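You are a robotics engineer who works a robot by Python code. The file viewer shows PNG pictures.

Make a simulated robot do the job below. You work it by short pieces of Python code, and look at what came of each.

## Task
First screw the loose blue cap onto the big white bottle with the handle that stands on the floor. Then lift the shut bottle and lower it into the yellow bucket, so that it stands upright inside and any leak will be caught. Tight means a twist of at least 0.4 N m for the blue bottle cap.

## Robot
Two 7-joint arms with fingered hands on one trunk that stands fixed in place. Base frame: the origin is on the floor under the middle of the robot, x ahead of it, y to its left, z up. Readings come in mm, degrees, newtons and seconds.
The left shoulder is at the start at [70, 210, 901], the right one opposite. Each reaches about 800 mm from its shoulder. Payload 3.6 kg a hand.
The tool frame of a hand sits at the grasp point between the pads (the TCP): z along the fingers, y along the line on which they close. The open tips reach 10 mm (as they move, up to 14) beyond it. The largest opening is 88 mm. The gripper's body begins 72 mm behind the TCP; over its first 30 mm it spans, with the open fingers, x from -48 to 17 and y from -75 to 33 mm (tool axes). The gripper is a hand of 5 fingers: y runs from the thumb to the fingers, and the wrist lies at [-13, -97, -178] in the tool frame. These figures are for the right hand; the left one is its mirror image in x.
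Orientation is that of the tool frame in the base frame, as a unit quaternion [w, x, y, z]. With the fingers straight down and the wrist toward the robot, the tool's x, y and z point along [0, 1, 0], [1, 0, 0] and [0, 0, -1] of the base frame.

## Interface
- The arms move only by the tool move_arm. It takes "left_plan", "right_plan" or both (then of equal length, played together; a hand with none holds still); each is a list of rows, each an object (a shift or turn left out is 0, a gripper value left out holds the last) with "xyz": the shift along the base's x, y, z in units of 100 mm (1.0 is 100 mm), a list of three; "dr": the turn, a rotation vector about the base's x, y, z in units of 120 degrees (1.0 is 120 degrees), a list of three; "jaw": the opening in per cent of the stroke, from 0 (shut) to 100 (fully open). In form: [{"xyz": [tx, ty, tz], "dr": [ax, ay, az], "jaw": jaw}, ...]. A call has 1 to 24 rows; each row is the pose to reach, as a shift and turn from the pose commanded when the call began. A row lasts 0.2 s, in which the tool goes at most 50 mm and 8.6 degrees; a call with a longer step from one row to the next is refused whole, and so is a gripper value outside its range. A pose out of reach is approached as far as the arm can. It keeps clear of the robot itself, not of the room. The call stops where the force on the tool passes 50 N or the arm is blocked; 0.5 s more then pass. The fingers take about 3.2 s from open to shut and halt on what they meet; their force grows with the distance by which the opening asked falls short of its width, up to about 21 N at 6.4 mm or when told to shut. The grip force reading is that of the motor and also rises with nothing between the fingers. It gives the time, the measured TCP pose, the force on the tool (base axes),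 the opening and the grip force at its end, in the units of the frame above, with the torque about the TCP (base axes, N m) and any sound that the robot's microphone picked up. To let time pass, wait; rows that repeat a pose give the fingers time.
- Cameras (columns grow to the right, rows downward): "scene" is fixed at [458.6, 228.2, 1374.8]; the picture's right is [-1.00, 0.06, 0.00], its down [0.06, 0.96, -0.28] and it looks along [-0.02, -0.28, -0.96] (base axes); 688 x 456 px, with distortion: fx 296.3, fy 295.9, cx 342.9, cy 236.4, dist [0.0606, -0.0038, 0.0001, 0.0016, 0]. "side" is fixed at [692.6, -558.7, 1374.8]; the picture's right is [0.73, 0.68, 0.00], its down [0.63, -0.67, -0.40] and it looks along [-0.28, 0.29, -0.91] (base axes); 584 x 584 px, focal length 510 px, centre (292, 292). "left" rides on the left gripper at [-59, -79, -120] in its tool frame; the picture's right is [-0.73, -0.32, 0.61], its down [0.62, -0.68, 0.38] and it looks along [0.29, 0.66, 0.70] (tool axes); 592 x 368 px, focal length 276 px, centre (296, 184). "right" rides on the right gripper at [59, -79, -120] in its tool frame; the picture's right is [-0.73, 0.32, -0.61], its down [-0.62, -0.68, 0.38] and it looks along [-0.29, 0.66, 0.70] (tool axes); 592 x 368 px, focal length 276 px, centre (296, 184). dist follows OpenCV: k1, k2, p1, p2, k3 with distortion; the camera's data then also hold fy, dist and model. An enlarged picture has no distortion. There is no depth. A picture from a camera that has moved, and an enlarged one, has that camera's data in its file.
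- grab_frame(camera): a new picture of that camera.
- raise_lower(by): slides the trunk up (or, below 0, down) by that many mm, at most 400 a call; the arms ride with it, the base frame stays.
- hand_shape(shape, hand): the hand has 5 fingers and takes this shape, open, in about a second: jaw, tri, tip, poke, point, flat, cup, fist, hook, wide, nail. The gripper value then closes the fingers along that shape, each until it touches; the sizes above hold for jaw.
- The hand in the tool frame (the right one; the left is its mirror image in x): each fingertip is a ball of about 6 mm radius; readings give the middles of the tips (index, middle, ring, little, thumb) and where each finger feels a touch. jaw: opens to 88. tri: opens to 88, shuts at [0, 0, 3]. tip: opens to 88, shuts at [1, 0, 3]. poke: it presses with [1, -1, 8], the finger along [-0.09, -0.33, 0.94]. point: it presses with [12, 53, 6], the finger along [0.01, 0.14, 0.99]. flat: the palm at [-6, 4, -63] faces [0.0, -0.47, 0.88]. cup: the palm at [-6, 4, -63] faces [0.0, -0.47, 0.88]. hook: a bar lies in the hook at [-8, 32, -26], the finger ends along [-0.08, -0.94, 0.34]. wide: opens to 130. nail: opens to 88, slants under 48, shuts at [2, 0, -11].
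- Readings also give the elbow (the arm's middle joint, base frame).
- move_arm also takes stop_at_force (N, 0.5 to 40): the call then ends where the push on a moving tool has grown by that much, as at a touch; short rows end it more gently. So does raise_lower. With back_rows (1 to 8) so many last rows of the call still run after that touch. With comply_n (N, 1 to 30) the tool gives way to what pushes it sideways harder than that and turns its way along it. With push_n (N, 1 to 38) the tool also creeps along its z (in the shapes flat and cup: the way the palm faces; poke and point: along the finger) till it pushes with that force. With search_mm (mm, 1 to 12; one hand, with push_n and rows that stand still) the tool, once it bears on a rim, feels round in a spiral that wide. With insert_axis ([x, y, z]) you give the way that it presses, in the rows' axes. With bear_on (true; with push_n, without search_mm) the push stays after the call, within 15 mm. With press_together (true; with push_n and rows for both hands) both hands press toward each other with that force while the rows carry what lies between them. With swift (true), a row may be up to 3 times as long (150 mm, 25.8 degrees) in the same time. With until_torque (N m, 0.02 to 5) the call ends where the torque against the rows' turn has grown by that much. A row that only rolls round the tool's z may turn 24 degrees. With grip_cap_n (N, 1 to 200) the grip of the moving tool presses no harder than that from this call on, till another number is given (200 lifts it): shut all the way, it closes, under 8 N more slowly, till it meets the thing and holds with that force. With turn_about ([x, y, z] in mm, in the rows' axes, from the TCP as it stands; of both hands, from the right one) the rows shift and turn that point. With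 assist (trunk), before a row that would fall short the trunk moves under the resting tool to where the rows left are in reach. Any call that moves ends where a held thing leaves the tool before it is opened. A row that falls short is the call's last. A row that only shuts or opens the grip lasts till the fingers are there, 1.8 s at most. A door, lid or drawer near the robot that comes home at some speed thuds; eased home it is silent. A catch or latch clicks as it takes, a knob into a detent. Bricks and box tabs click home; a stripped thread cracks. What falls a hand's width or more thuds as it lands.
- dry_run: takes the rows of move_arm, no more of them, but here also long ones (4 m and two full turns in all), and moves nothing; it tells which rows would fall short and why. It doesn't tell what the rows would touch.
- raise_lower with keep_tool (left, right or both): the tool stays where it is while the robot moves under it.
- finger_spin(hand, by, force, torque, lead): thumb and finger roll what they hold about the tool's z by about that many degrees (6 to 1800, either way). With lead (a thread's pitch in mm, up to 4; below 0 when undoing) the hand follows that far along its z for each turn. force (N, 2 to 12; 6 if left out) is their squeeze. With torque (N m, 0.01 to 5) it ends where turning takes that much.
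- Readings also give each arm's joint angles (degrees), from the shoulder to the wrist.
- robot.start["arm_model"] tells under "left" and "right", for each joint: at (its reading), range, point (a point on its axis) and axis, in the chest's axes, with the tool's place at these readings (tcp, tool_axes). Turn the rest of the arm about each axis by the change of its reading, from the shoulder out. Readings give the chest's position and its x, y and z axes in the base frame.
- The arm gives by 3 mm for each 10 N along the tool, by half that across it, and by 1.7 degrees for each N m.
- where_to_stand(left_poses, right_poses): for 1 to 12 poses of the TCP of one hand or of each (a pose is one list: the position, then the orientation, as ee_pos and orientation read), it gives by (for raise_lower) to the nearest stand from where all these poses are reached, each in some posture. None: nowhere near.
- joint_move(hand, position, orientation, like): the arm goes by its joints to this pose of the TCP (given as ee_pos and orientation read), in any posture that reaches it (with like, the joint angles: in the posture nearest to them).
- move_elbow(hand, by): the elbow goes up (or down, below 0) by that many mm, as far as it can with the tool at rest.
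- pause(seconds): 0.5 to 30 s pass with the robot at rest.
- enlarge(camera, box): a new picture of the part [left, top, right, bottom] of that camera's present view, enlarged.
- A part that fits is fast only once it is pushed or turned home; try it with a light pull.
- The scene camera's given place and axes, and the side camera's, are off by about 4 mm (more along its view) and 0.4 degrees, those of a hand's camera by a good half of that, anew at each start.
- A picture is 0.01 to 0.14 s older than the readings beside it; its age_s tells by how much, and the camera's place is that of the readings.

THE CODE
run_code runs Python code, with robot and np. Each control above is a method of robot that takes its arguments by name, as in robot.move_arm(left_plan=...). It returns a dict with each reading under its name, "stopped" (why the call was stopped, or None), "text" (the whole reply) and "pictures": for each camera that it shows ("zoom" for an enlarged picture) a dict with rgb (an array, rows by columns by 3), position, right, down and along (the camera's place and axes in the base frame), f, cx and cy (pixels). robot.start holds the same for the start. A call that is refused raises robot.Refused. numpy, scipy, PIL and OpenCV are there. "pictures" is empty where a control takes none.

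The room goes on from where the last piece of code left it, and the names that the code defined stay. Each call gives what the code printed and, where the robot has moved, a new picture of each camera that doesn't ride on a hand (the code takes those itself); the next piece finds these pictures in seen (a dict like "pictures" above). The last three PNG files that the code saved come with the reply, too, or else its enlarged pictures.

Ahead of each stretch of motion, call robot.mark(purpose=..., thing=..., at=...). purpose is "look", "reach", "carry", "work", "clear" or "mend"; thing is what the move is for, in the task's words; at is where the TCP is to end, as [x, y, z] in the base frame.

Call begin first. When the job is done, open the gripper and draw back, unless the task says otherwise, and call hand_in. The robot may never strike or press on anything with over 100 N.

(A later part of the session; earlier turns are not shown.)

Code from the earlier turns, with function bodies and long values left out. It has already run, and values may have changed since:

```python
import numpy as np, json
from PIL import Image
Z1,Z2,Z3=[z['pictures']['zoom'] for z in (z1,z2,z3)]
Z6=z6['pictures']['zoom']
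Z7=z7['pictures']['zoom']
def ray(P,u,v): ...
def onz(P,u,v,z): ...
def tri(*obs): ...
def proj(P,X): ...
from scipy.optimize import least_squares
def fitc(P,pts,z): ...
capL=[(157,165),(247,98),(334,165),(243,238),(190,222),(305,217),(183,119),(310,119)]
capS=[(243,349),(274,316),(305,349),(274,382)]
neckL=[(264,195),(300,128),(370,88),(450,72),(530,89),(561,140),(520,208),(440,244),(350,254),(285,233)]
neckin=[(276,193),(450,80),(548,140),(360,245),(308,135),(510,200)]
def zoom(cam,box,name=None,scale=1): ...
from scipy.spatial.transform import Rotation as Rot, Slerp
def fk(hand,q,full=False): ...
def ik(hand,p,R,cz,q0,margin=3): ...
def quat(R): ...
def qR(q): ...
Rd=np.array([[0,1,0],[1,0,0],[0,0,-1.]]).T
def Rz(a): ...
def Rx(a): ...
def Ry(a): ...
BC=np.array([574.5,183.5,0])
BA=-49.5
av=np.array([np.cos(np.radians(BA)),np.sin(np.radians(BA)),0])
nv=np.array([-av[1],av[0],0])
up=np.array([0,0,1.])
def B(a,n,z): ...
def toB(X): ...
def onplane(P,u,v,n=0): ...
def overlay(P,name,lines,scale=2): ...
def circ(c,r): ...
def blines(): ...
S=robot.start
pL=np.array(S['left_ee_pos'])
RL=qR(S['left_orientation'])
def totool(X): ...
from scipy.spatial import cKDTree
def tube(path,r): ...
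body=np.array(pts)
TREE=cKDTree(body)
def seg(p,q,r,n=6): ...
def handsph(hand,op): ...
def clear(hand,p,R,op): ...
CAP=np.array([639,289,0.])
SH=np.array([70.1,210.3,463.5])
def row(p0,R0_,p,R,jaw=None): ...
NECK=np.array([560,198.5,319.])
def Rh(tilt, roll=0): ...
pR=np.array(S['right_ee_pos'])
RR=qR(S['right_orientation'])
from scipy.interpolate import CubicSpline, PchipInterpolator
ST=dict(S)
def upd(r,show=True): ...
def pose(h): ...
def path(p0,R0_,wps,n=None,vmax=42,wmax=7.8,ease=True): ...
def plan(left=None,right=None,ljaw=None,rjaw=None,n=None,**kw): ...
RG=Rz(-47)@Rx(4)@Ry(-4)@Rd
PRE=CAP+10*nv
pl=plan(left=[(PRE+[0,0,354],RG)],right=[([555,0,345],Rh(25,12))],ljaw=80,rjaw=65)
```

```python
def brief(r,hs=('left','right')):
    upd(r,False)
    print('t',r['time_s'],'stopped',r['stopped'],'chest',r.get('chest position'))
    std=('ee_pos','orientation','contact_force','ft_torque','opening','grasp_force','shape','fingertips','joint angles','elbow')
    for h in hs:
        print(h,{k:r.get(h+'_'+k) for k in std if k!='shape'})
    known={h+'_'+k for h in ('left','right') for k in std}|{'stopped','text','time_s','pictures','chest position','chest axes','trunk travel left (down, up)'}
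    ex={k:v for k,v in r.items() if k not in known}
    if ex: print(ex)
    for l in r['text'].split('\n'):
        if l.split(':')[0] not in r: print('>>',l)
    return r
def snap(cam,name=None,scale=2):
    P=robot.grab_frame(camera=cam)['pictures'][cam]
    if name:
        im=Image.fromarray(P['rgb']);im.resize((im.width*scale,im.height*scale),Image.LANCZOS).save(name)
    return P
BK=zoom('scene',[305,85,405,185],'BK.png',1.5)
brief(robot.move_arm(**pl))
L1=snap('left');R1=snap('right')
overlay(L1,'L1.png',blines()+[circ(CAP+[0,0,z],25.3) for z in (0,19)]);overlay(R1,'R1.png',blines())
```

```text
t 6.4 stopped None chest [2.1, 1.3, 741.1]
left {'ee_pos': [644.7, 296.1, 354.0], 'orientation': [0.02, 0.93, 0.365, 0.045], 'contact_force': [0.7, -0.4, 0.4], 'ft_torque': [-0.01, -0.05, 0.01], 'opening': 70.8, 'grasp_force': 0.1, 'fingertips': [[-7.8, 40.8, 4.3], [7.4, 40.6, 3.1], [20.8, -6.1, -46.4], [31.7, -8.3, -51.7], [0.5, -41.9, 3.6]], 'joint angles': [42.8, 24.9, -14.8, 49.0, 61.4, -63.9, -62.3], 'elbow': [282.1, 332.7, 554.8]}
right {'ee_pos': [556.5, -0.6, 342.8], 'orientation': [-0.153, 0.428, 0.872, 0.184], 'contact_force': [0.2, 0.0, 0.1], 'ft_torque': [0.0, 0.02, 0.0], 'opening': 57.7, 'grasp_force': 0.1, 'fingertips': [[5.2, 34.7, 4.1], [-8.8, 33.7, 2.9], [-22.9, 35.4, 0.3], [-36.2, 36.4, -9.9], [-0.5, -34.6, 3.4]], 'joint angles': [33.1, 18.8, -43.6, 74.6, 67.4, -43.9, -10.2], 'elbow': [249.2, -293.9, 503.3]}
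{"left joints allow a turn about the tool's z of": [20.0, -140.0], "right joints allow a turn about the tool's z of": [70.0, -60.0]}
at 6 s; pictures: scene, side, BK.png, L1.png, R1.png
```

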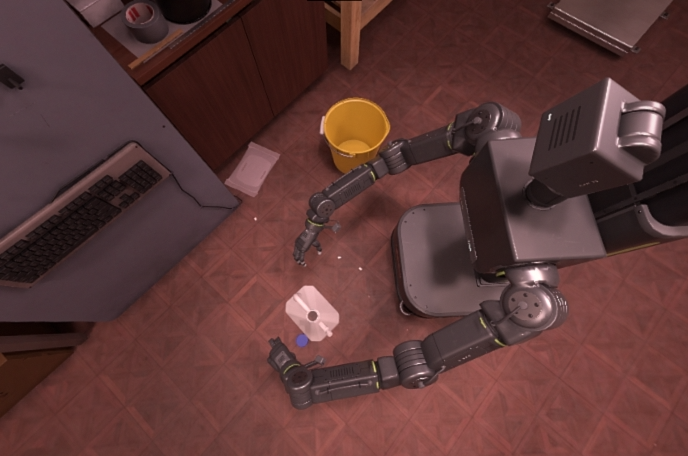

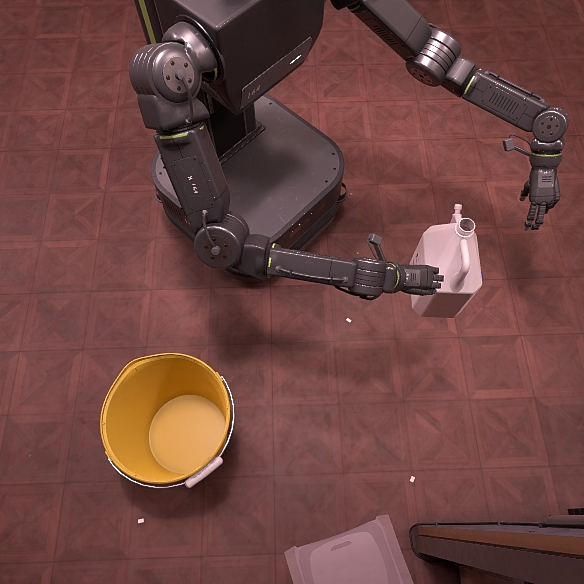

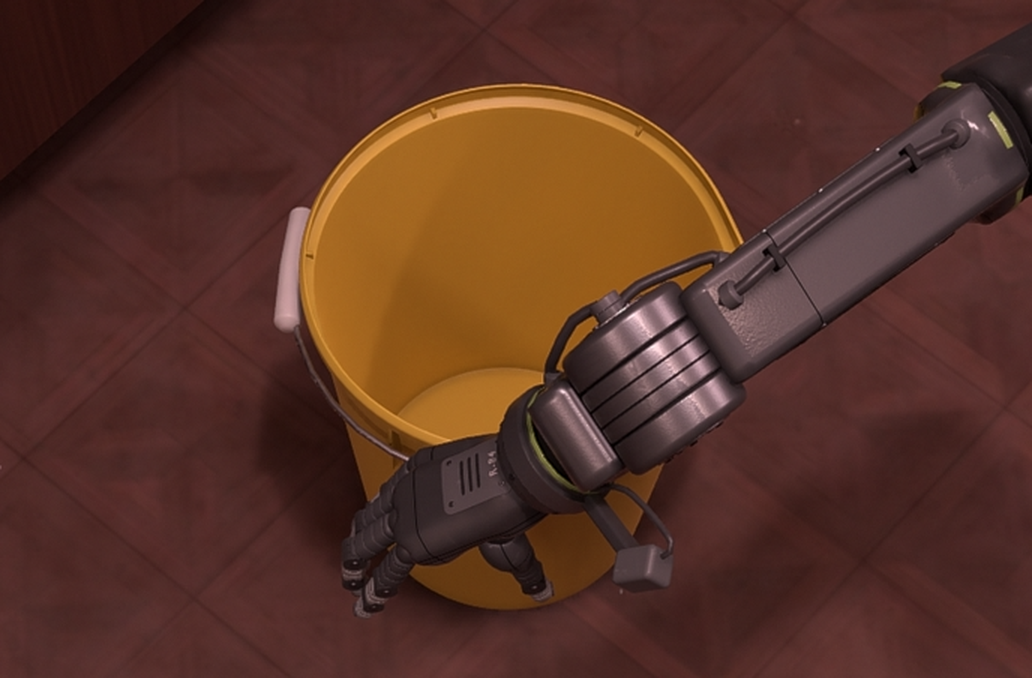

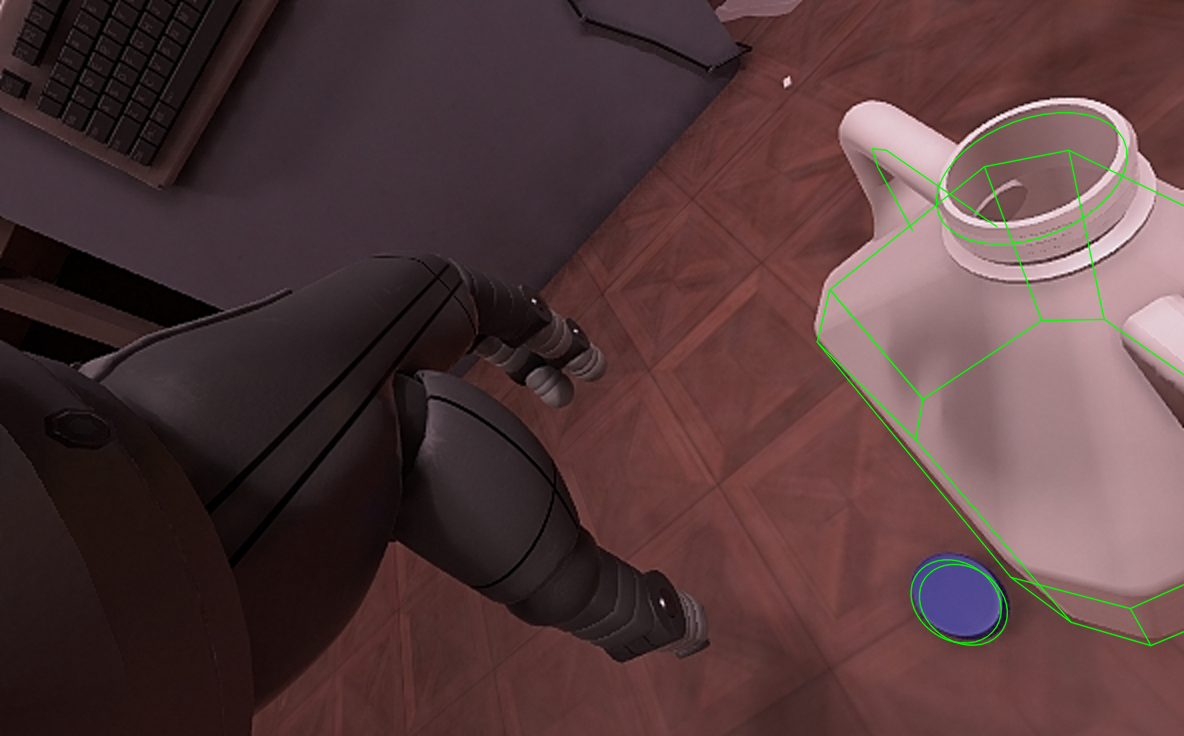

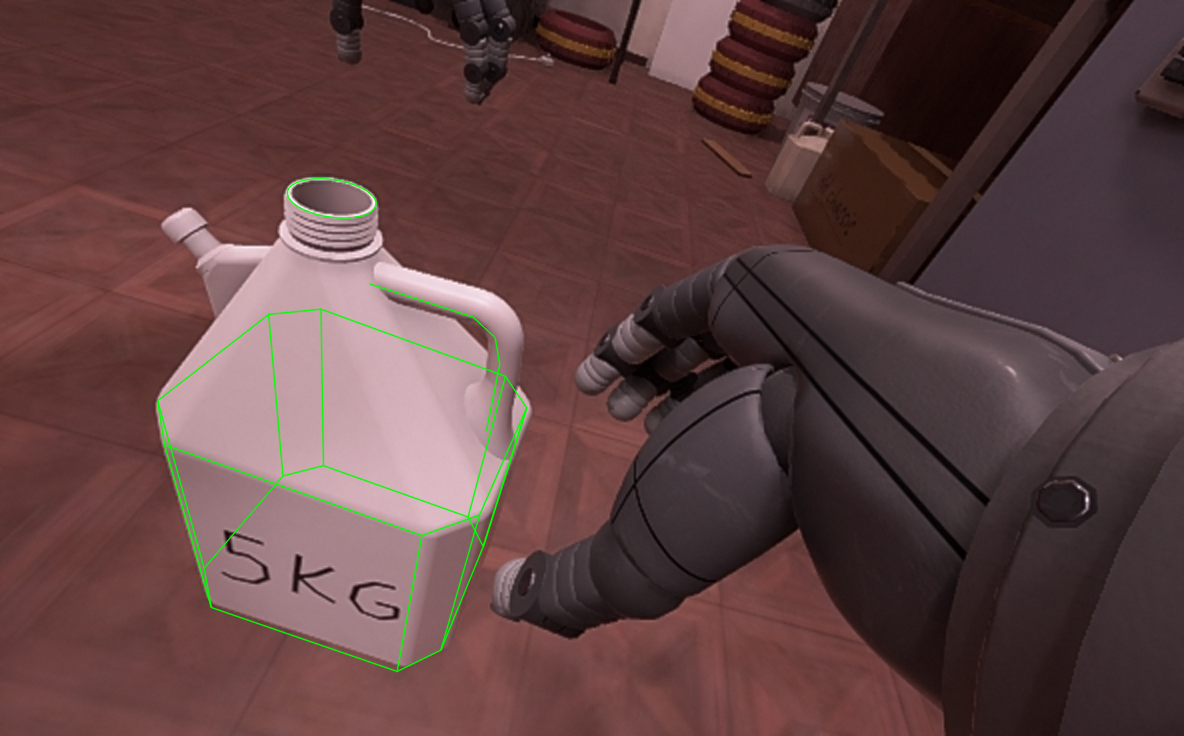

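```python
H1=zoom('right',[130,80,280,240],'H1.png',2)
N1=zoom('left',[410,35,590,150],'N1.png',2)
C1=zoom('left',[440,268,520,330],'C1.png',2)
BK2=zoom('scene',[305,85,405,185])
```

```text
at 6 s; pictures: H1.png, N1.png, C1.png
```

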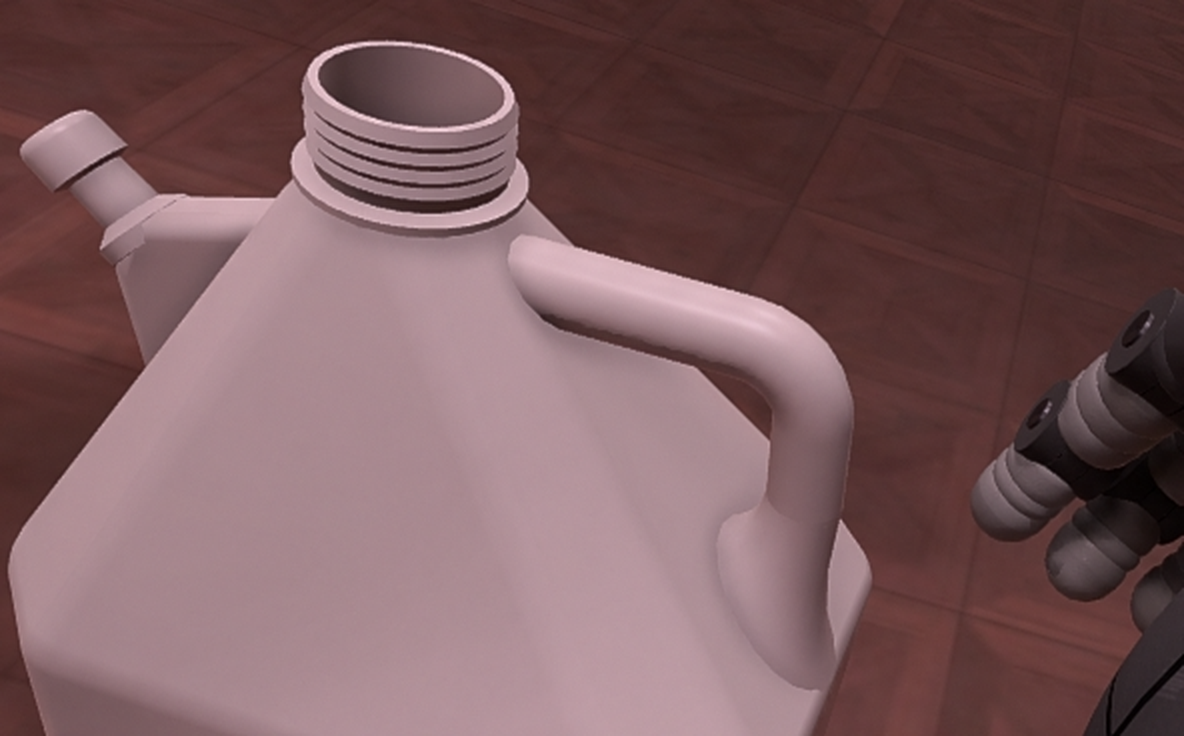

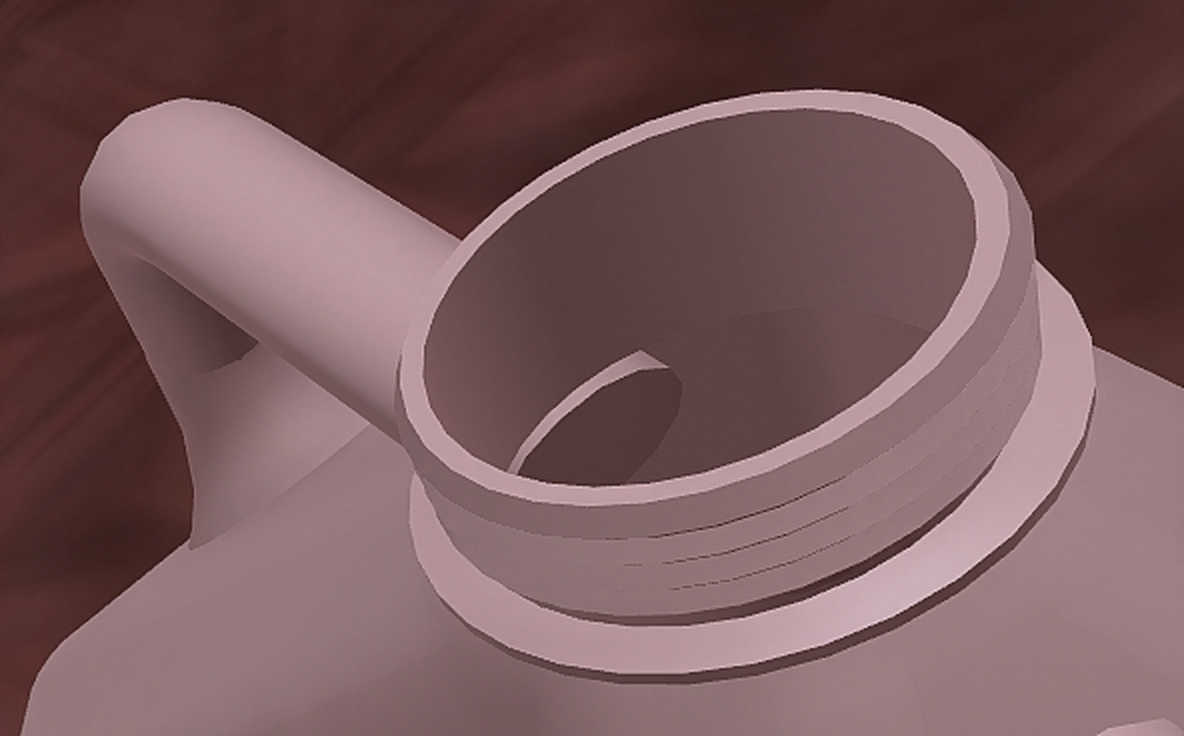

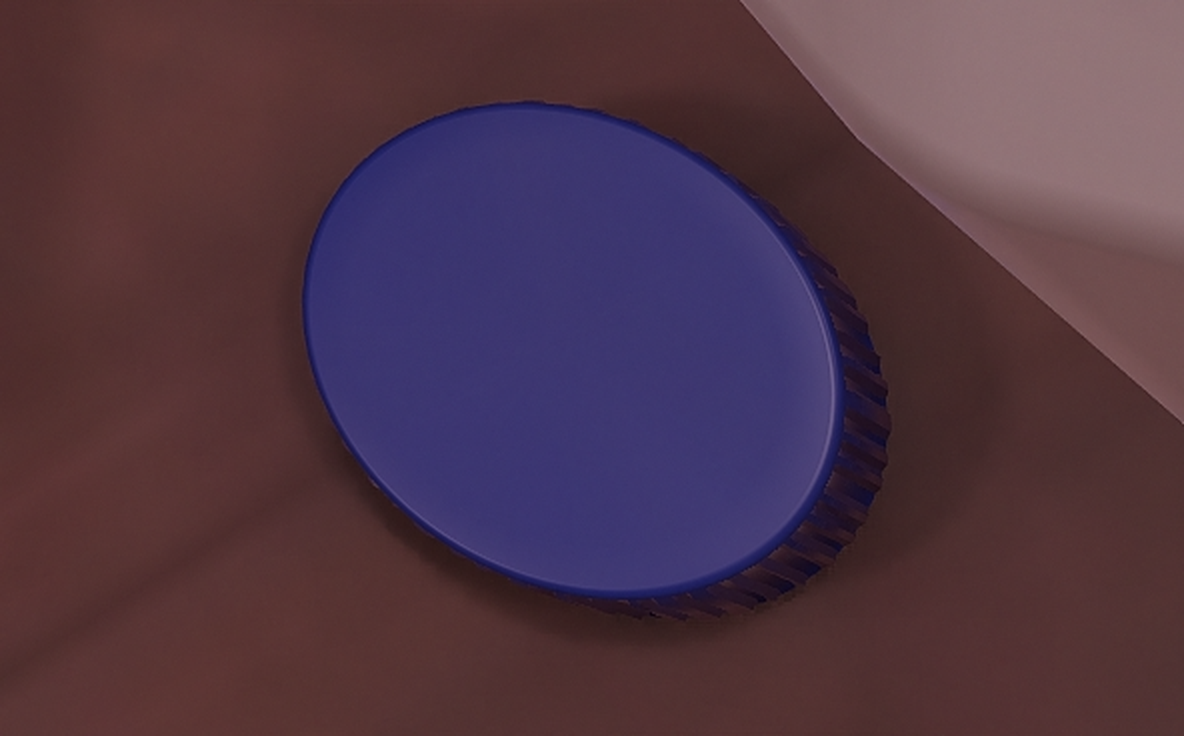

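```python
def half(pts): return [(u/2,v/2) for u,v in pts]
OBS=[('left',Z6,'neck_in',neckin),('left',Z6,'neck_out',neckL),
 ('left',N1,'neck_in',half([(424,365),(460,272),(560,180),(690,122),(808,108),(910,130),(976,220),(935,325),(820,420),(700,470),(595,487),(480,460)])),
 ('left',N1,'neck_out',half([(400,380),(445,260),(560,160),(690,103),(810,88),(930,113),(1010,220),(965,335),(840,435),(700,492),(590,505),(465,478)])),
 ('right',H1,'neck_in',half([(319,75),(345,52),(390,45),(450,56),(504,98),(480,121),(435,127),(360,112)])),
 ('scene',Z1,'neck_out',[(301,218),(330,187),(361,218),(331,250)]),('side',Z2,'neck_out',[(332,132),(366,103),(404,137),(370,167)]),
 ('left',Z7,'cap',capL),('scene',Z1,'cap',capS),('left',Z7,'capb',[(250,263),(200,251),(300,251),(335,215),(343,187),(175,228)]),
 ('left',C1,'cap',half([(303,295),(350,178),(430,118),(530,101),(660,133),(770,215),(843,390),(795,530),(635,600),(500,573),(390,495)])),
 ('left',C1,'capb',half([(890,425),(880,360),(882,490),(850,548),(790,598),(720,617),(650,618)]))]
def corr(P,d):
    Q=dict(P);M=np.array([P['right'],P['down'],P['along']]).T
    Q['position']=P['position']+M@d[:3];M=M@Rot.from_rotvec(np.radians(d[3:])).as_matrix()
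    Q['right'],Q['down'],Q['along']=M.T;return Q
cams=['left','right','scene','side']
SIG={'left':[1.5,1.5,2.2,.2,.2,.2],'right':[1.5,1.5,2.2,.2,.2,.2],'scene':[3,3,5,.3,.3,.3],'side':[3,3,5,.3,.3,.3]}
def solve():
    global CD,NECK,CAPX
    def f(x):
        out=[];cd={c:x[9+6*i:15+6*i] for i,c in enumerate(cams)}
        for c,P,k,pts in OBS:
            cen,r={'neck_in':(x[:3],x[3]),'neck_out':(x[:3],x[4]),'cap':(x[5:8],x[8]),'capb':(np.r_[x[5:7],0],x[8]+0.7)}[k]
            Q=corr(P,cd[c])
            out+=[(np.linalg.norm(onz(Q,u,v,cen[2])-cen)-r)/0.5 for u,v in pts]
        for c in cams: out+=list(cd[c]/SIG[c])
        return out
    r=least_squares(f,np.r_[560,198,319,17.5,19.3,639,289,18,25,np.zeros(24)]);x=r.x
    CD={c:x[9+6*i:15+6*i] for i,c in enumerate(cams)};NECK=x[:3];CAPX=x[5:9]
    print(x[:9].round(1),{c:v.round(2) for c,v in CD.items()},r.cost,np.sqrt(np.diag(np.linalg.inv(r.jac.T@r.jac)))[:9].round(1))
solve()
H1c=corr(H1,CD['right'])
print('neck B',toB(NECK))
print('handle centre',[onplane(H1c,u/2,v/2,-1) for u,v in [(560,287),(650,310),(750,338),(795,365),(812,410),(803,500)]])
print('outer',[onplane(H1c,u/2,v/2,-1) for u,v in [(530,237),(650,268),(770,300),(828,345),(853,410),(840,510)]])
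print('inner',[onplane(H1c,u/2,v/2,-1) for u,v in [(560,329),(650,353),(750,381),(772,410),(768,495),(720,530)]])
print('flange',[fitc(H1c,half([(291,163),(330,203),(430,228),(500,213),(529,180)]),z) for z in (296,300,304)])
Z1c=corr(Z1,CD['scene']);print([toB(onz(Z1c,u,v,285)).round(1) for u,v in [(306,188),(275,152),(241,113)]])
print(clear('left',pose('left')[0]-[0,0,277],pose('left')[1],71),min(clear('left',pose('left')[0]-[0,0,h],pose('left')[1],71)[0] for h in range(0,290,10)))
def armclear(h,q,cz):
    w=fk(h,q,True)[2]+[1.3,0,cz]
    return min(TREE.query(w[3]*(1-t)+w[5]*t)[0] for t in np.linspace(0,1,20))
print(min(armclear('left',ST['left_joint angles'],cz) for cz in range(400,741,10)))
q=ST['right_joint angles']
for cz in (700,600,520,464):
    q,e=ik('right',*pose('right'),cz,q);print(q.round(0),round(e,1))
```

```text
[556.5 196.3 320.9  17.5  19.4 632.7 285.2  22.4  25.2] {'left': array([ 1.43,  0.83, -2.65,  0.16,  0.32, -0.04]), 'right': array([-1.72,  0.67, -2.28,  0.02, -0.17, -0.06]), 'scene': array([-0.12,  0.6 , -1.38,  0.18,  0.22, -0.09]), 'side': array([-0.26, -0.49,  0.78,  0.01, -0.06, -0.05])} 16.463394800592074 [0.6 0.6 1.2 0.1 0.1 0.8 0.8 1.  0.1]
neck B [-21.43242954  -5.33223751 320.93294242]
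handle centre [array([ 11.6,  -1. , 281.3]), array([ 33.3,  -1. , 284. ]), array([ 57.4,  -1. , 286.4]), array([ 68.9,  -1. , 283.6]), array([ 75.3,  -1. , 272.9]), array([ 78.6,  -1. , 244.9])]
outer [array([  3.6,  -1. , 291.7]), array([ 32. ,  -1. , 295.1]), array([ 60.1,  -1. , 298.2]), array([ 75.3,  -1. , 292.2]), array([ 84.7,  -1. , 277.1]), array([ 88.2,  -1. , 246.1])]
inner [array([ 12.5,  -1. , 269.6]), array([ 34.7,  -1. , 272.2]), array([ 59.4,  -1. , 274.6]), array([ 66. ,  -1. , 268.7]), array([ 69.7,  -1. , 242.5]), array([ 59.7,  -1. , 225.2])]
flange [(array([559.5, 205.1,  24.2]), np.float64(0.49)), (array([557.3, 198.6,  23.6]), np.float64(0.48)), (array([555.1, 192.1,  23. ]), np.float64(0.46))]
[array([  7.5,  -4.8, 285. ]), array([ 39.2,  -5.5, 285. ]), array([ 74.2,  -6.2, 285. ])]
(np.float64(18.9), array([ -63.,  -88., -130.])) 18.0
83.37858831114464
[ 35.  20. -43.  81.  65. -48.  -3.] 0.0
[ 42.  23. -41.  92.  63. -59.  10.] 0.0
[ 49.  23. -39.  96.  65. -67.  17.] 0.0
[ 56.  23. -38.  97.  67. -73.  21.] 0.0
at 6 s; pictures: none, as the robot has not moved
```

```python
brief(robot.raise_lower(by=-277,keep_tool='right'))
L2=snap('left')
overlay(corr(L2,CD['left']),'L2.png',[circ([CAPX[0],CAPX[1],z],25.3) for z in (0,CAPX[2])])
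G1=zoom('scene',[250,265,400,365],'G1.png',1.5)
```

```text
t 11.1 stopped None chest [1.0, 0.7, 464.9]
left {'ee_pos': [644.0, 296.1, 77.7], 'orientation': [0.02, 0.93, 0.364, 0.045], 'contact_force': [0.1, -0.5, -0.4], 'ft_torque': [-0.02, 0.0, 0.04], 'opening': 70.8, 'grasp_force': 0.1, 'fingertips': [[-7.8, 40.8, 4.3], [7.4, 40.6, 3.1], [20.8, -6.1, -46.4], [31.7, -8.3, -51.7], [0.5, -41.9, 3.6]], 'joint angles': [42.8, 24.7, -14.2, 48.8, 60.9, -64.1, -62.7], 'elbow': [283.0, 333.6, 276.5]}
right {'ee_pos': [555.3, -1.1, 343.3], 'orientation': [-0.153, 0.428, 0.872, 0.184], 'contact_force': [0.0, -0.1, 0.2], 'ft_torque': [0.0, -0.03, 0.02], 'opening': 57.7, 'grasp_force': 0.0, 'fingertips': [[5.2, 34.7, 4.1], [-8.8, 33.7, 2.9], [-22.9, 35.4, 0.3], [-36.2, 36.4, -9.9], [-0.5, -34.6, 3.4]], 'joint angles': [55.8, 22.9, -37.6, 97.6, 66.7, -72.8, 21.6], 'elbow': [322.7, -314.6, 318.1]}
at 11 s; pictures: scene, side, L2.png, G1.png
```

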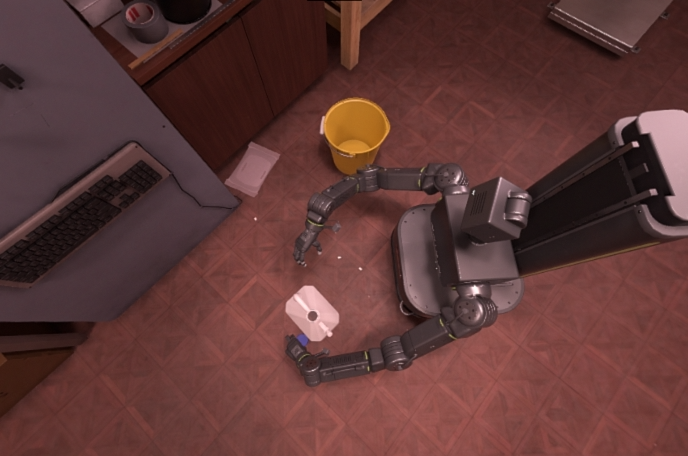

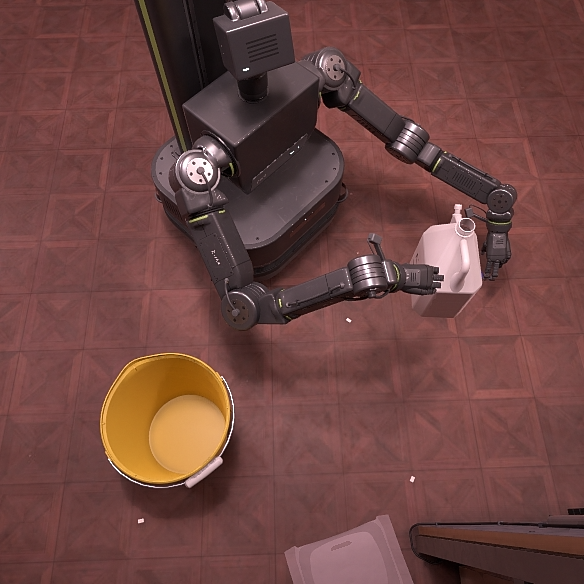

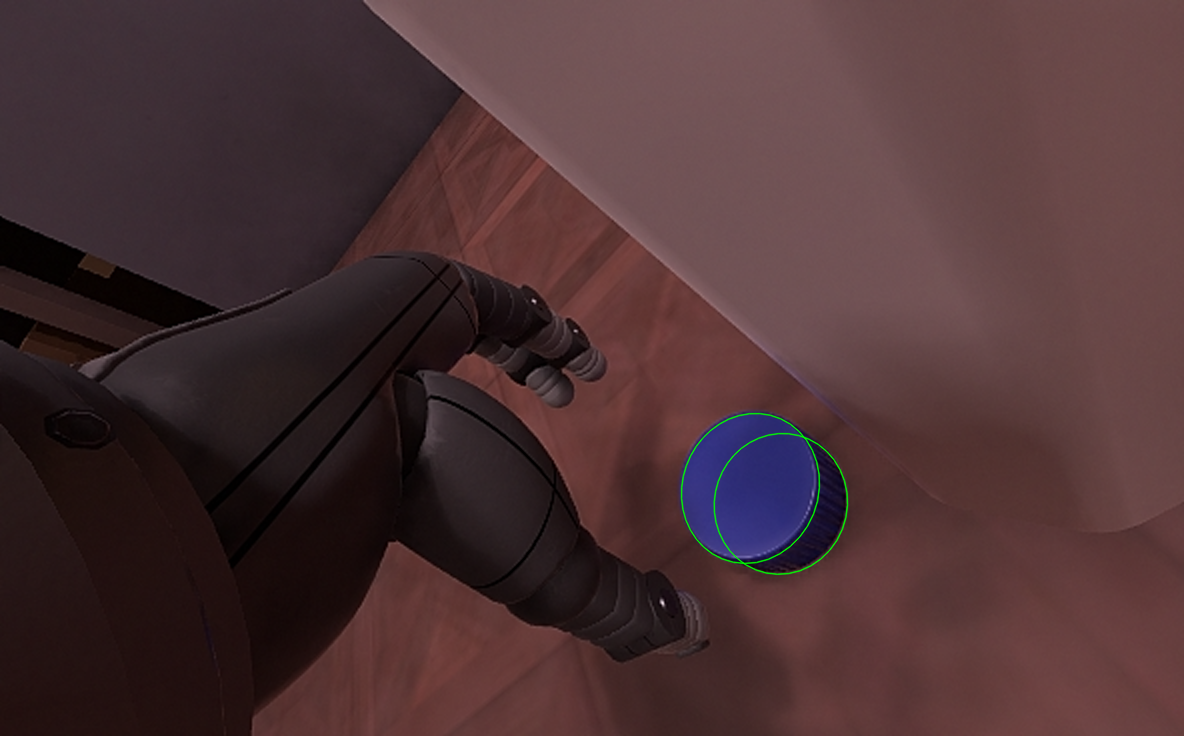

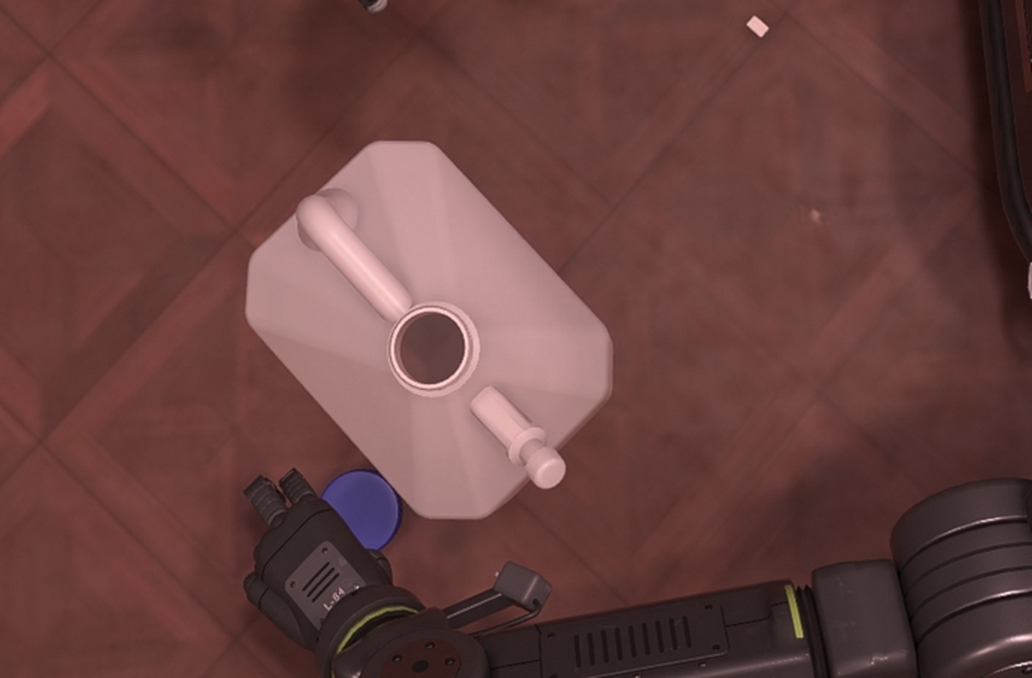

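```python
C2=zoom('left',[310,195,450,295],'C2.png',2)
F2=zoom('left',[240,150,380,340])
Fc=corr(F2,CD['left']);p,R=pose('left')
def ball(P,c,r=6):
    d=c-P['position'];d/=np.linalg.norm(d);e1=np.cross(d,[0,0,1.]);e1/=np.linalg.norm(e1);e2=np.cross(d,e1)
    return [c+r*(np.cos(t)*e1+np.sin(t)*e2) for t in np.linspace(0,2*np.pi,30)]
overlay(Fc,'F2.png',[ball(Fc,p+R@np.array(t)) for t in ST['left_fingertips']])
```

```text
at 11 s; pictures: C2.png, F2.png
```

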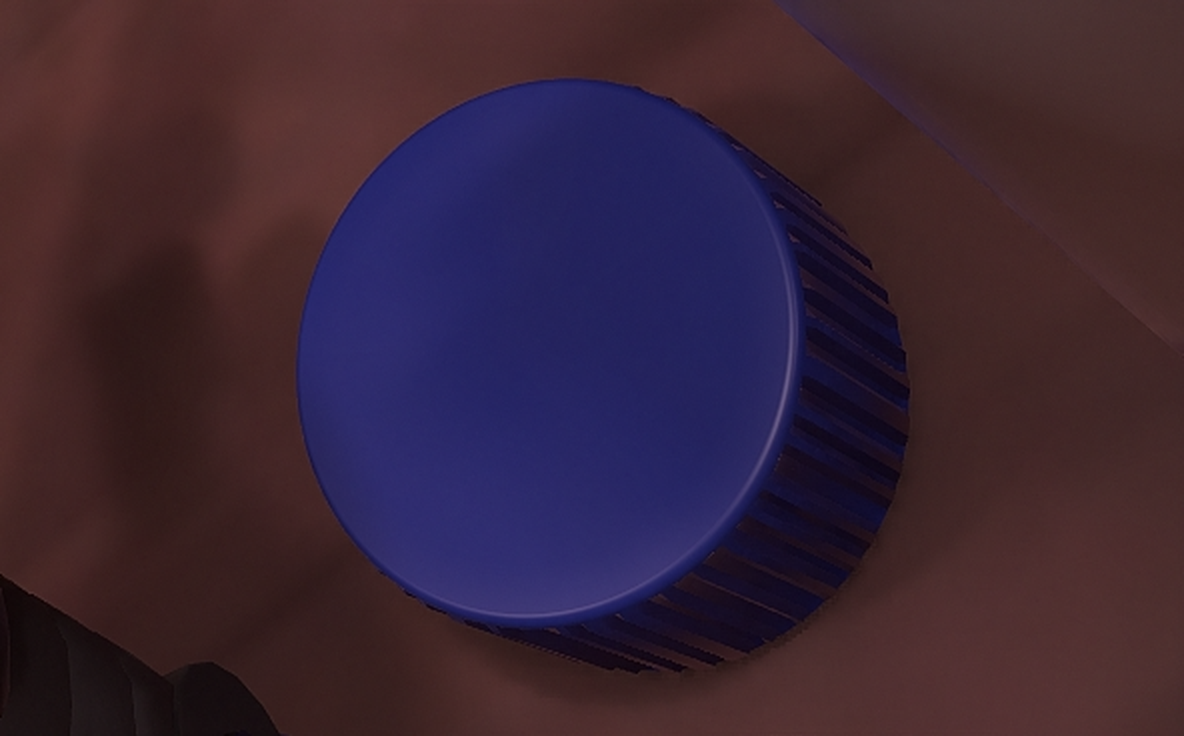

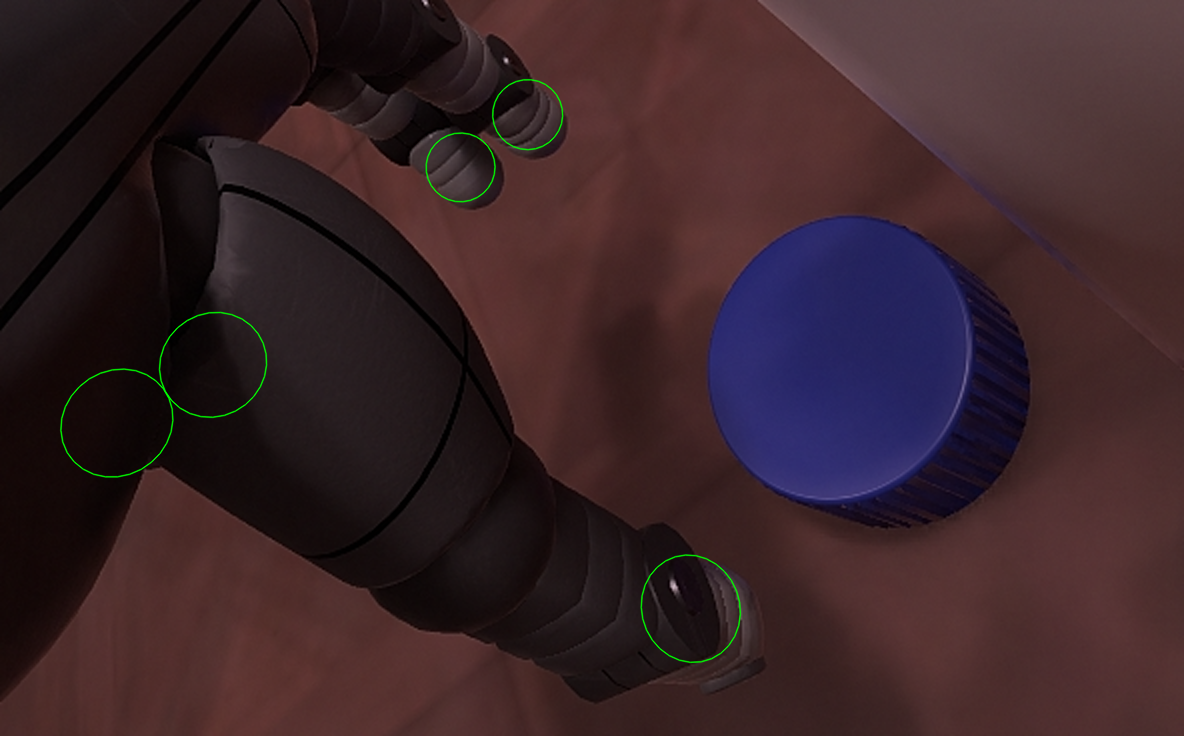

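```python
OBS+=[('left',C2,'cap',half([(297,375),(330,225),(430,120),(570,78),(700,117),(775,205),(805,330),(780,455),(700,565),(535,627),(400,583),(322,485)])),
      ('left',C2,'capb',half([(910,400),(888,295),(872,262),(895,500),(850,583),(790,637),(720,664),(655,672)]))]
solve()
shift=np.r_[NECK[:2]-B(-20.8,0,0)[:2],0];print(shift)
BC=BC+shift;body=body+shift;TREE=cKDTree(body)
CAP=np.array([CAPX[0],CAPX[1],0])
for az,roll,pitch in [(-47,-4,4),(-47,-2,3),(-47,0,3),(-47,0,4),(-50,-3,2),(-50,-3,0)]:
    R=Rz(az)@Rx(-roll)@Ry(-pitch)@Rd;p=CAP+[0,0,16]
    print(az,roll,pitch,np.linalg.norm(p+R@np.array([12.6,-97.5,-177.5])-SH).round(0),clear('left',p,R,70))
```

```text
[557.  196.3 319.3  17.5  19.4 633.2 285.   22.1  25.2] {'left': array([ 1.93,  2.01, -1.58,  0.27,  0.32, -0.09]), 'right': array([-1.56,  1.58, -1.78, -0.05, -0.15, -0.09]), 'scene': array([-0.27,  1.07, -1.26,  0.2 ,  0.21, -0.08]), 'side': array([-0.31, -0.27,  0.68, -0.03, -0.06, -0.04])} 20.74064338136598 [0.4 0.6 0.8 0.1 0.1 0.7 0.8 0.6 0.1]
[-3.97383943 -3.02575909  0.        ]
-47 -4 4 583.0 (np.float64(15.4), array([ -10.,  -41., -126.]))
-47 -2 3 588.0 (np.float64(13.5), array([ -63.,  -88., -130.]))
-47 0 3 593.0 (np.float64(13.7), array([ -63.,  -88., -130.]))
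-47 0 4 593.0 (np.float64(15.9), array([ -63.,  -88., -130.]))
-50 -3 2 590.0 (np.float64(14.9), array([ -63.,  -88., -130.]))
-50 -3 0 590.0 (np.float64(10.5), array([ -63.,  -88., -130.]))
at 11 s; pictures: none, as the robot has not moved
```

```python
RG=Rz(-50)@Rx(3)@Ry(-2)@Rd;PG=CAP+[0,0,16]
robot.mark(purpose='reach',thing='blue cap',at=PG.tolist())
r=brief(robot.move_arm(**plan(left=[(PG+[1,1,24],RG),(PG,RG)],vmax=16)),['left'])
p,R=pose('left');print(p-PG)
if r['stopped'] is None and np.linalg.norm(p-PG)<3.5 and np.linalg.norm(r['left_contact_force'])<2.5:
    brief(robot.move_arm(left_plan=[{'jaw':0}],grip_cap_n=12),['left'])
L3=snap('left','L3.png')
```

```text
t 12.5 stopped None chest [1.0, 0.7, 464.9]
left {'ee_pos': [632.6, 283.9, 16.4], 'orientation': [0.01, 0.939, 0.342, 0.03], 'contact_force': [0.6, 0.1, -0.2], 'ft_torque': [-0.04, 0.03, 0.04], 'opening': 70.8, 'grasp_force': 0.1, 'fingertips': [[-7.8, 40.8, 4.3], [7.4, 40.6, 3.1], [20.8, -6.1, -46.4], [31.7, -8.3, -51.7], [0.5, -41.9, 3.6]], 'joint angles': [45.0, 20.2, -14.6, 33.5, 62.6, -59.2, -74.7], 'elbow': [295.1, 309.1, 278.8]}
{"left joints allow a turn about the tool's z of": [0.0, -80.0]}
[-0.55866011 -1.12233736  0.4       ]
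t 14.7 stopped None chest [1.1, 0.7, 464.9]
left {'ee_pos': [632.5, 283.8, 16.3], 'orientation': [0.008, 0.939, 0.342, 0.03], 'contact_force': [-0.1, -0.2, -0.1], 'ft_torque': [0.03, 0.03, -0.01], 'opening': 43.3, 'grasp_force': 11.8, 'fingertips': [[-7.1, 26.5, 2.5], [7.4, 26.6, 3.2], [21.4, -5.3, -50.8], [29.6, -6.5, -56.9], [-0.4, -29.8, 1.6]], 'joint angles': [45.0, 20.2, -14.6, 33.5, 62.5, -59.1, -74.7], 'elbow': [295.1, 309.1, 278.8]}
{'left_mean force': [0.04, -0.13, 0.11], 'left_touch': [[-7.6, 25.0, 2.1], [6.1, 23.8, 2.9], None, None, [-0.5, -25.8, 1.4]], 'right_mean force': [0.09, 0.15, 0.13], "left joints allow a turn about the tool's z of": [0.0, -80.0]}
at 15 s; pictures: scene, side, L3.png
```

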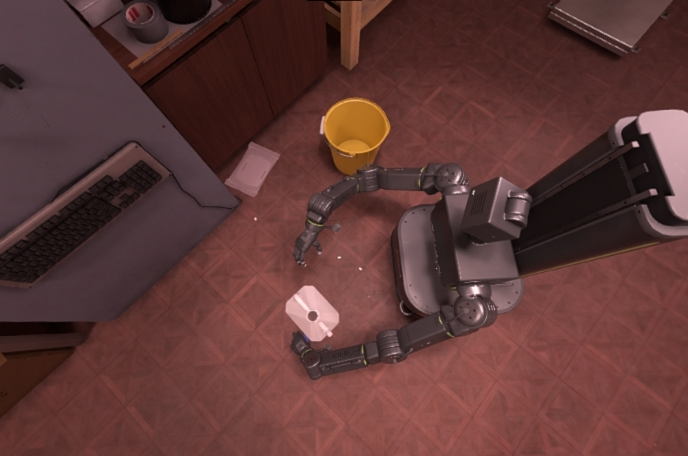

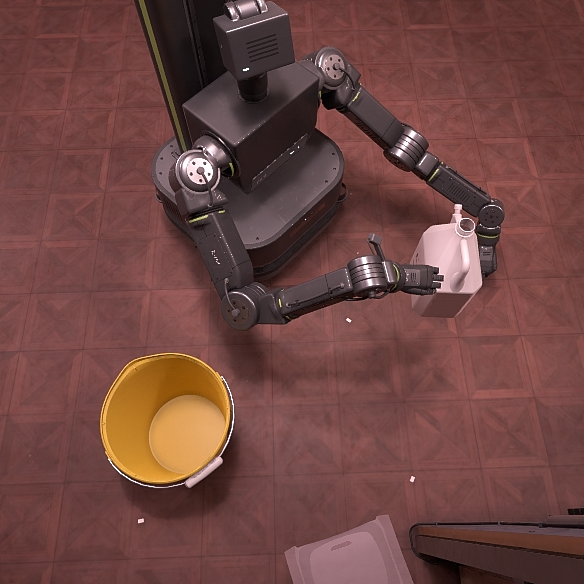

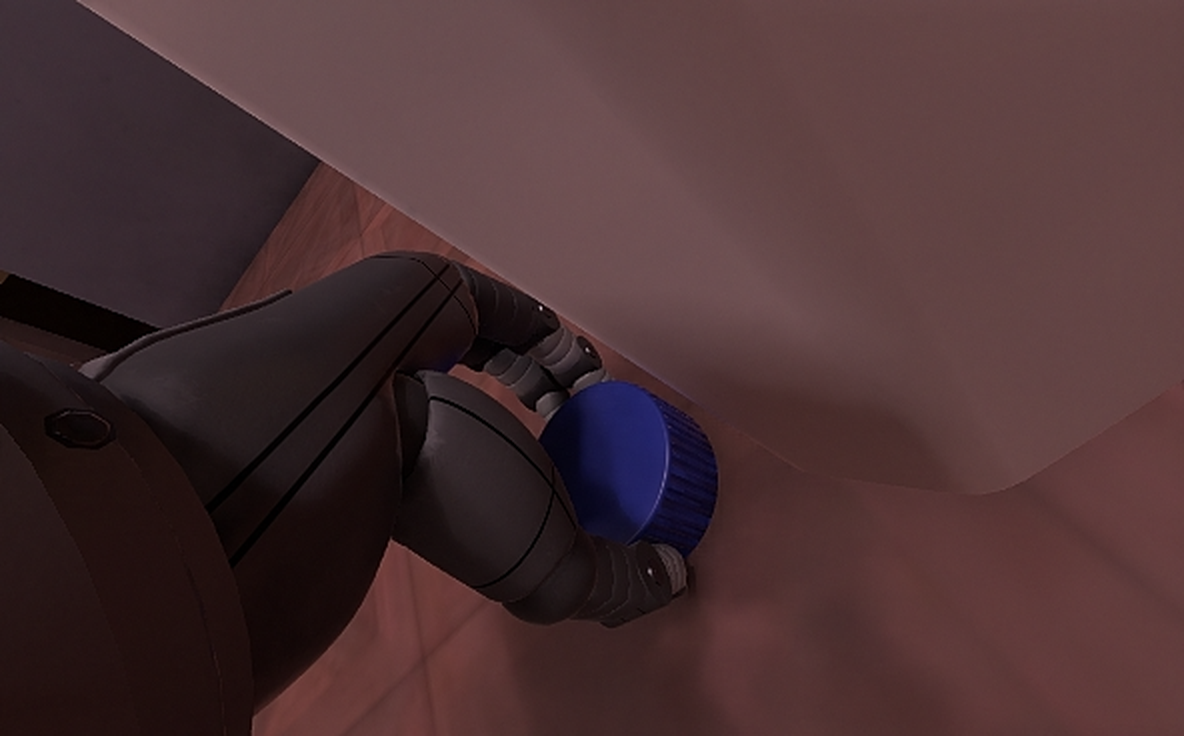

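```python
C3=zoom('left',[240,170,390,305])
pG,RGm=pose('left');capT=RGm.T@(CAP-pG);capAx=RGm.T@up;print(capT,capAx)
H1c=corr(H1,CD['right']);Z1c=corr(Z1,CD['scene'])
print([toB(onz(Z1c,u,v,285)).round(1) for u,v in [(306,188),(275,152),(241,113)]])
print('neck B',toB(NECK))
print('handle centre',[onplane(H1c,u/2,v/2,-.5) for u,v in [(560,287),(650,310),(750,338),(795,365),(812,410),(803,500)]])
print('outer',[onplane(H1c,u/2,v/2,-.5) for u,v in [(530,237),(650,268),(770,300),(828,345),(853,410),(840,510)]])
print('inner',[onplane(H1c,u/2,v/2,-.5) for u,v in [(560,329),(650,353),(750,381),(772,410),(768,495),(720,530)]])
print('spout',toB(tri((Z1c,422,314),(corr(Z2,CD['side']),328,47),(H1c,30,67))[0]))
def hh(pl_,Rl,ol,pr_,Rr,orr):
    a=handsph('left',ol);b=handsph('right',orr)
    A=a[:,:3]@Rl.T+pl_;Bb=b[:,:3]@Rr.T+pr_
    D=np.linalg.norm(A[:,None]-Bb[None],axis=2)-a[:,3][:,None]-b[:,3][None]
    i,j=np.unravel_index(D.argmin(),D.shape);return D.min().round(0),a[i,:3].round(0).tolist(),b[j,:3].round(0).tolist()
for tilt,roll in ((15,10),(20,10),(25,10),(30,0),(30,10),(35,10)):
    print(tilt,roll,[(az,hh(NECK+[0,0,-2],Rz(az)@Rd,64,B(48,0,273),Rh(tilt,roll),14)[0]) for az in (45,30,15,0,-20,-40,-60,-80,-100)])
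print(hh(NECK+[0,0,-2],Rz(-60)@Rd,64,B(48,0,273),Rh(20,10),14))
```

```text
[ 0.45984196 -1.09283829 16.31601028] [ 0.05088586  0.03555648 -0.99807132]
[array([  8. ,   0.4, 285. ]), array([ 39.7,  -0.3, 285. ]), array([ 74.8,  -1. , 285. ])]
neck B [-2.08000000e+01 -2.63425268e-14  3.19321364e+02]
handle centre [array([ 14.4,  -0.5, 283.2]), array([ 35.8,  -0.5, 285.9]), array([ 59.4,  -0.5, 288.3]), array([ 70.8,  -0.5, 285.5]), array([ 77. ,  -0.5, 275. ]), array([ 80.3,  -0.5, 247.5])]
outer [array([  6.6,  -0.5, 293.4]), array([ 34.5,  -0.5, 296.8]), array([ 62.1,  -0.5, 299.9]), array([ 77. ,  -0.5, 293.9]), array([ 86.2,  -0.5, 279.1]), array([ 89.7,  -0.5, 248.6])]
inner [array([ 15.3,  -0.5, 271.7]), array([ 37.2,  -0.5, 274.3]), array([ 61.4,  -0.5, 276.7]), array([ 67.9,  -0.5, 270.8]), array([ 71.6,  -0.5, 245.1]), array([ 61.7,  -0.5, 228. ])]
spout [-104.21563691   -1.10930031  276.        ]
15 10 [(45, np.float64(2.0)), (30, np.float64(13.0)), (15, np.float64(14.0)), (0, np.float64(24.0)), (-20, np.float64(13.0)), (-40, np.float64(11.0)), (-60, np.float64(8.0)), (-80, np.float64(-0.0)), (-100, np.float64(1.0))]
20 10 [(45, np.float64(13.0)), (30, np.float64(10.0)), (15, np.float64(17.0)), (0, np.float64(29.0)), (-20, np.float64(19.0)), (-40, np.float64(17.0)), (-60, np.float64(13.0)), (-80, np.float64(5.0)), (-100, np.float64(7.0))]
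25 10 [(45, np.float64(16.0)), (30, np.float64(11.0)), (15, np.float64(23.0)), (0, np.float64(33.0)), (-20, np.float64(24.0)), (-40, np.float64(22.0)), (-60, np.float64(18.0)), (-80, np.float64(10.0)), (-100, np.float64(13.0))]
30 0 [(45, np.float64(-6.0)), (30, np.float64(8.0)), (15, np.float64(32.0)), (0, np.float64(35.0)), (-20, np.float64(29.0)), (-40, np.float64(29.0)), (-60, np.float64(21.0)), (-80, np.float64(16.0)), (-100, np.float64(22.0))]
30 10 [(45, np.float64(14.0)), (30, np.float64(15.0)), (15, np.float64(31.0)), (0, np.float64(36.0)), (-20, np.float64(29.0)), (-40, np.float64(28.0)), (-60, np.float64(23.0)), (-80, np.float64(15.0)), (-100, np.float64(19.0))]
35 10 [(45, np.float64(16.0)), (30, np.float64(21.0)), (15, np.float64(40.0)), (0, np.float64(38.0)), (-20, np.float64(33.0)), (-40, np.float64(32.0)), (-60, np.float64(27.0)), (-80, np.float64(21.0)), (-100, np.float64(25.0))]
(np.float64(13.0), [23.0, 47.0, -24.0], [4.0, 25.0, -58.0])
at 15 s; pictures: 085_zoom.png
```

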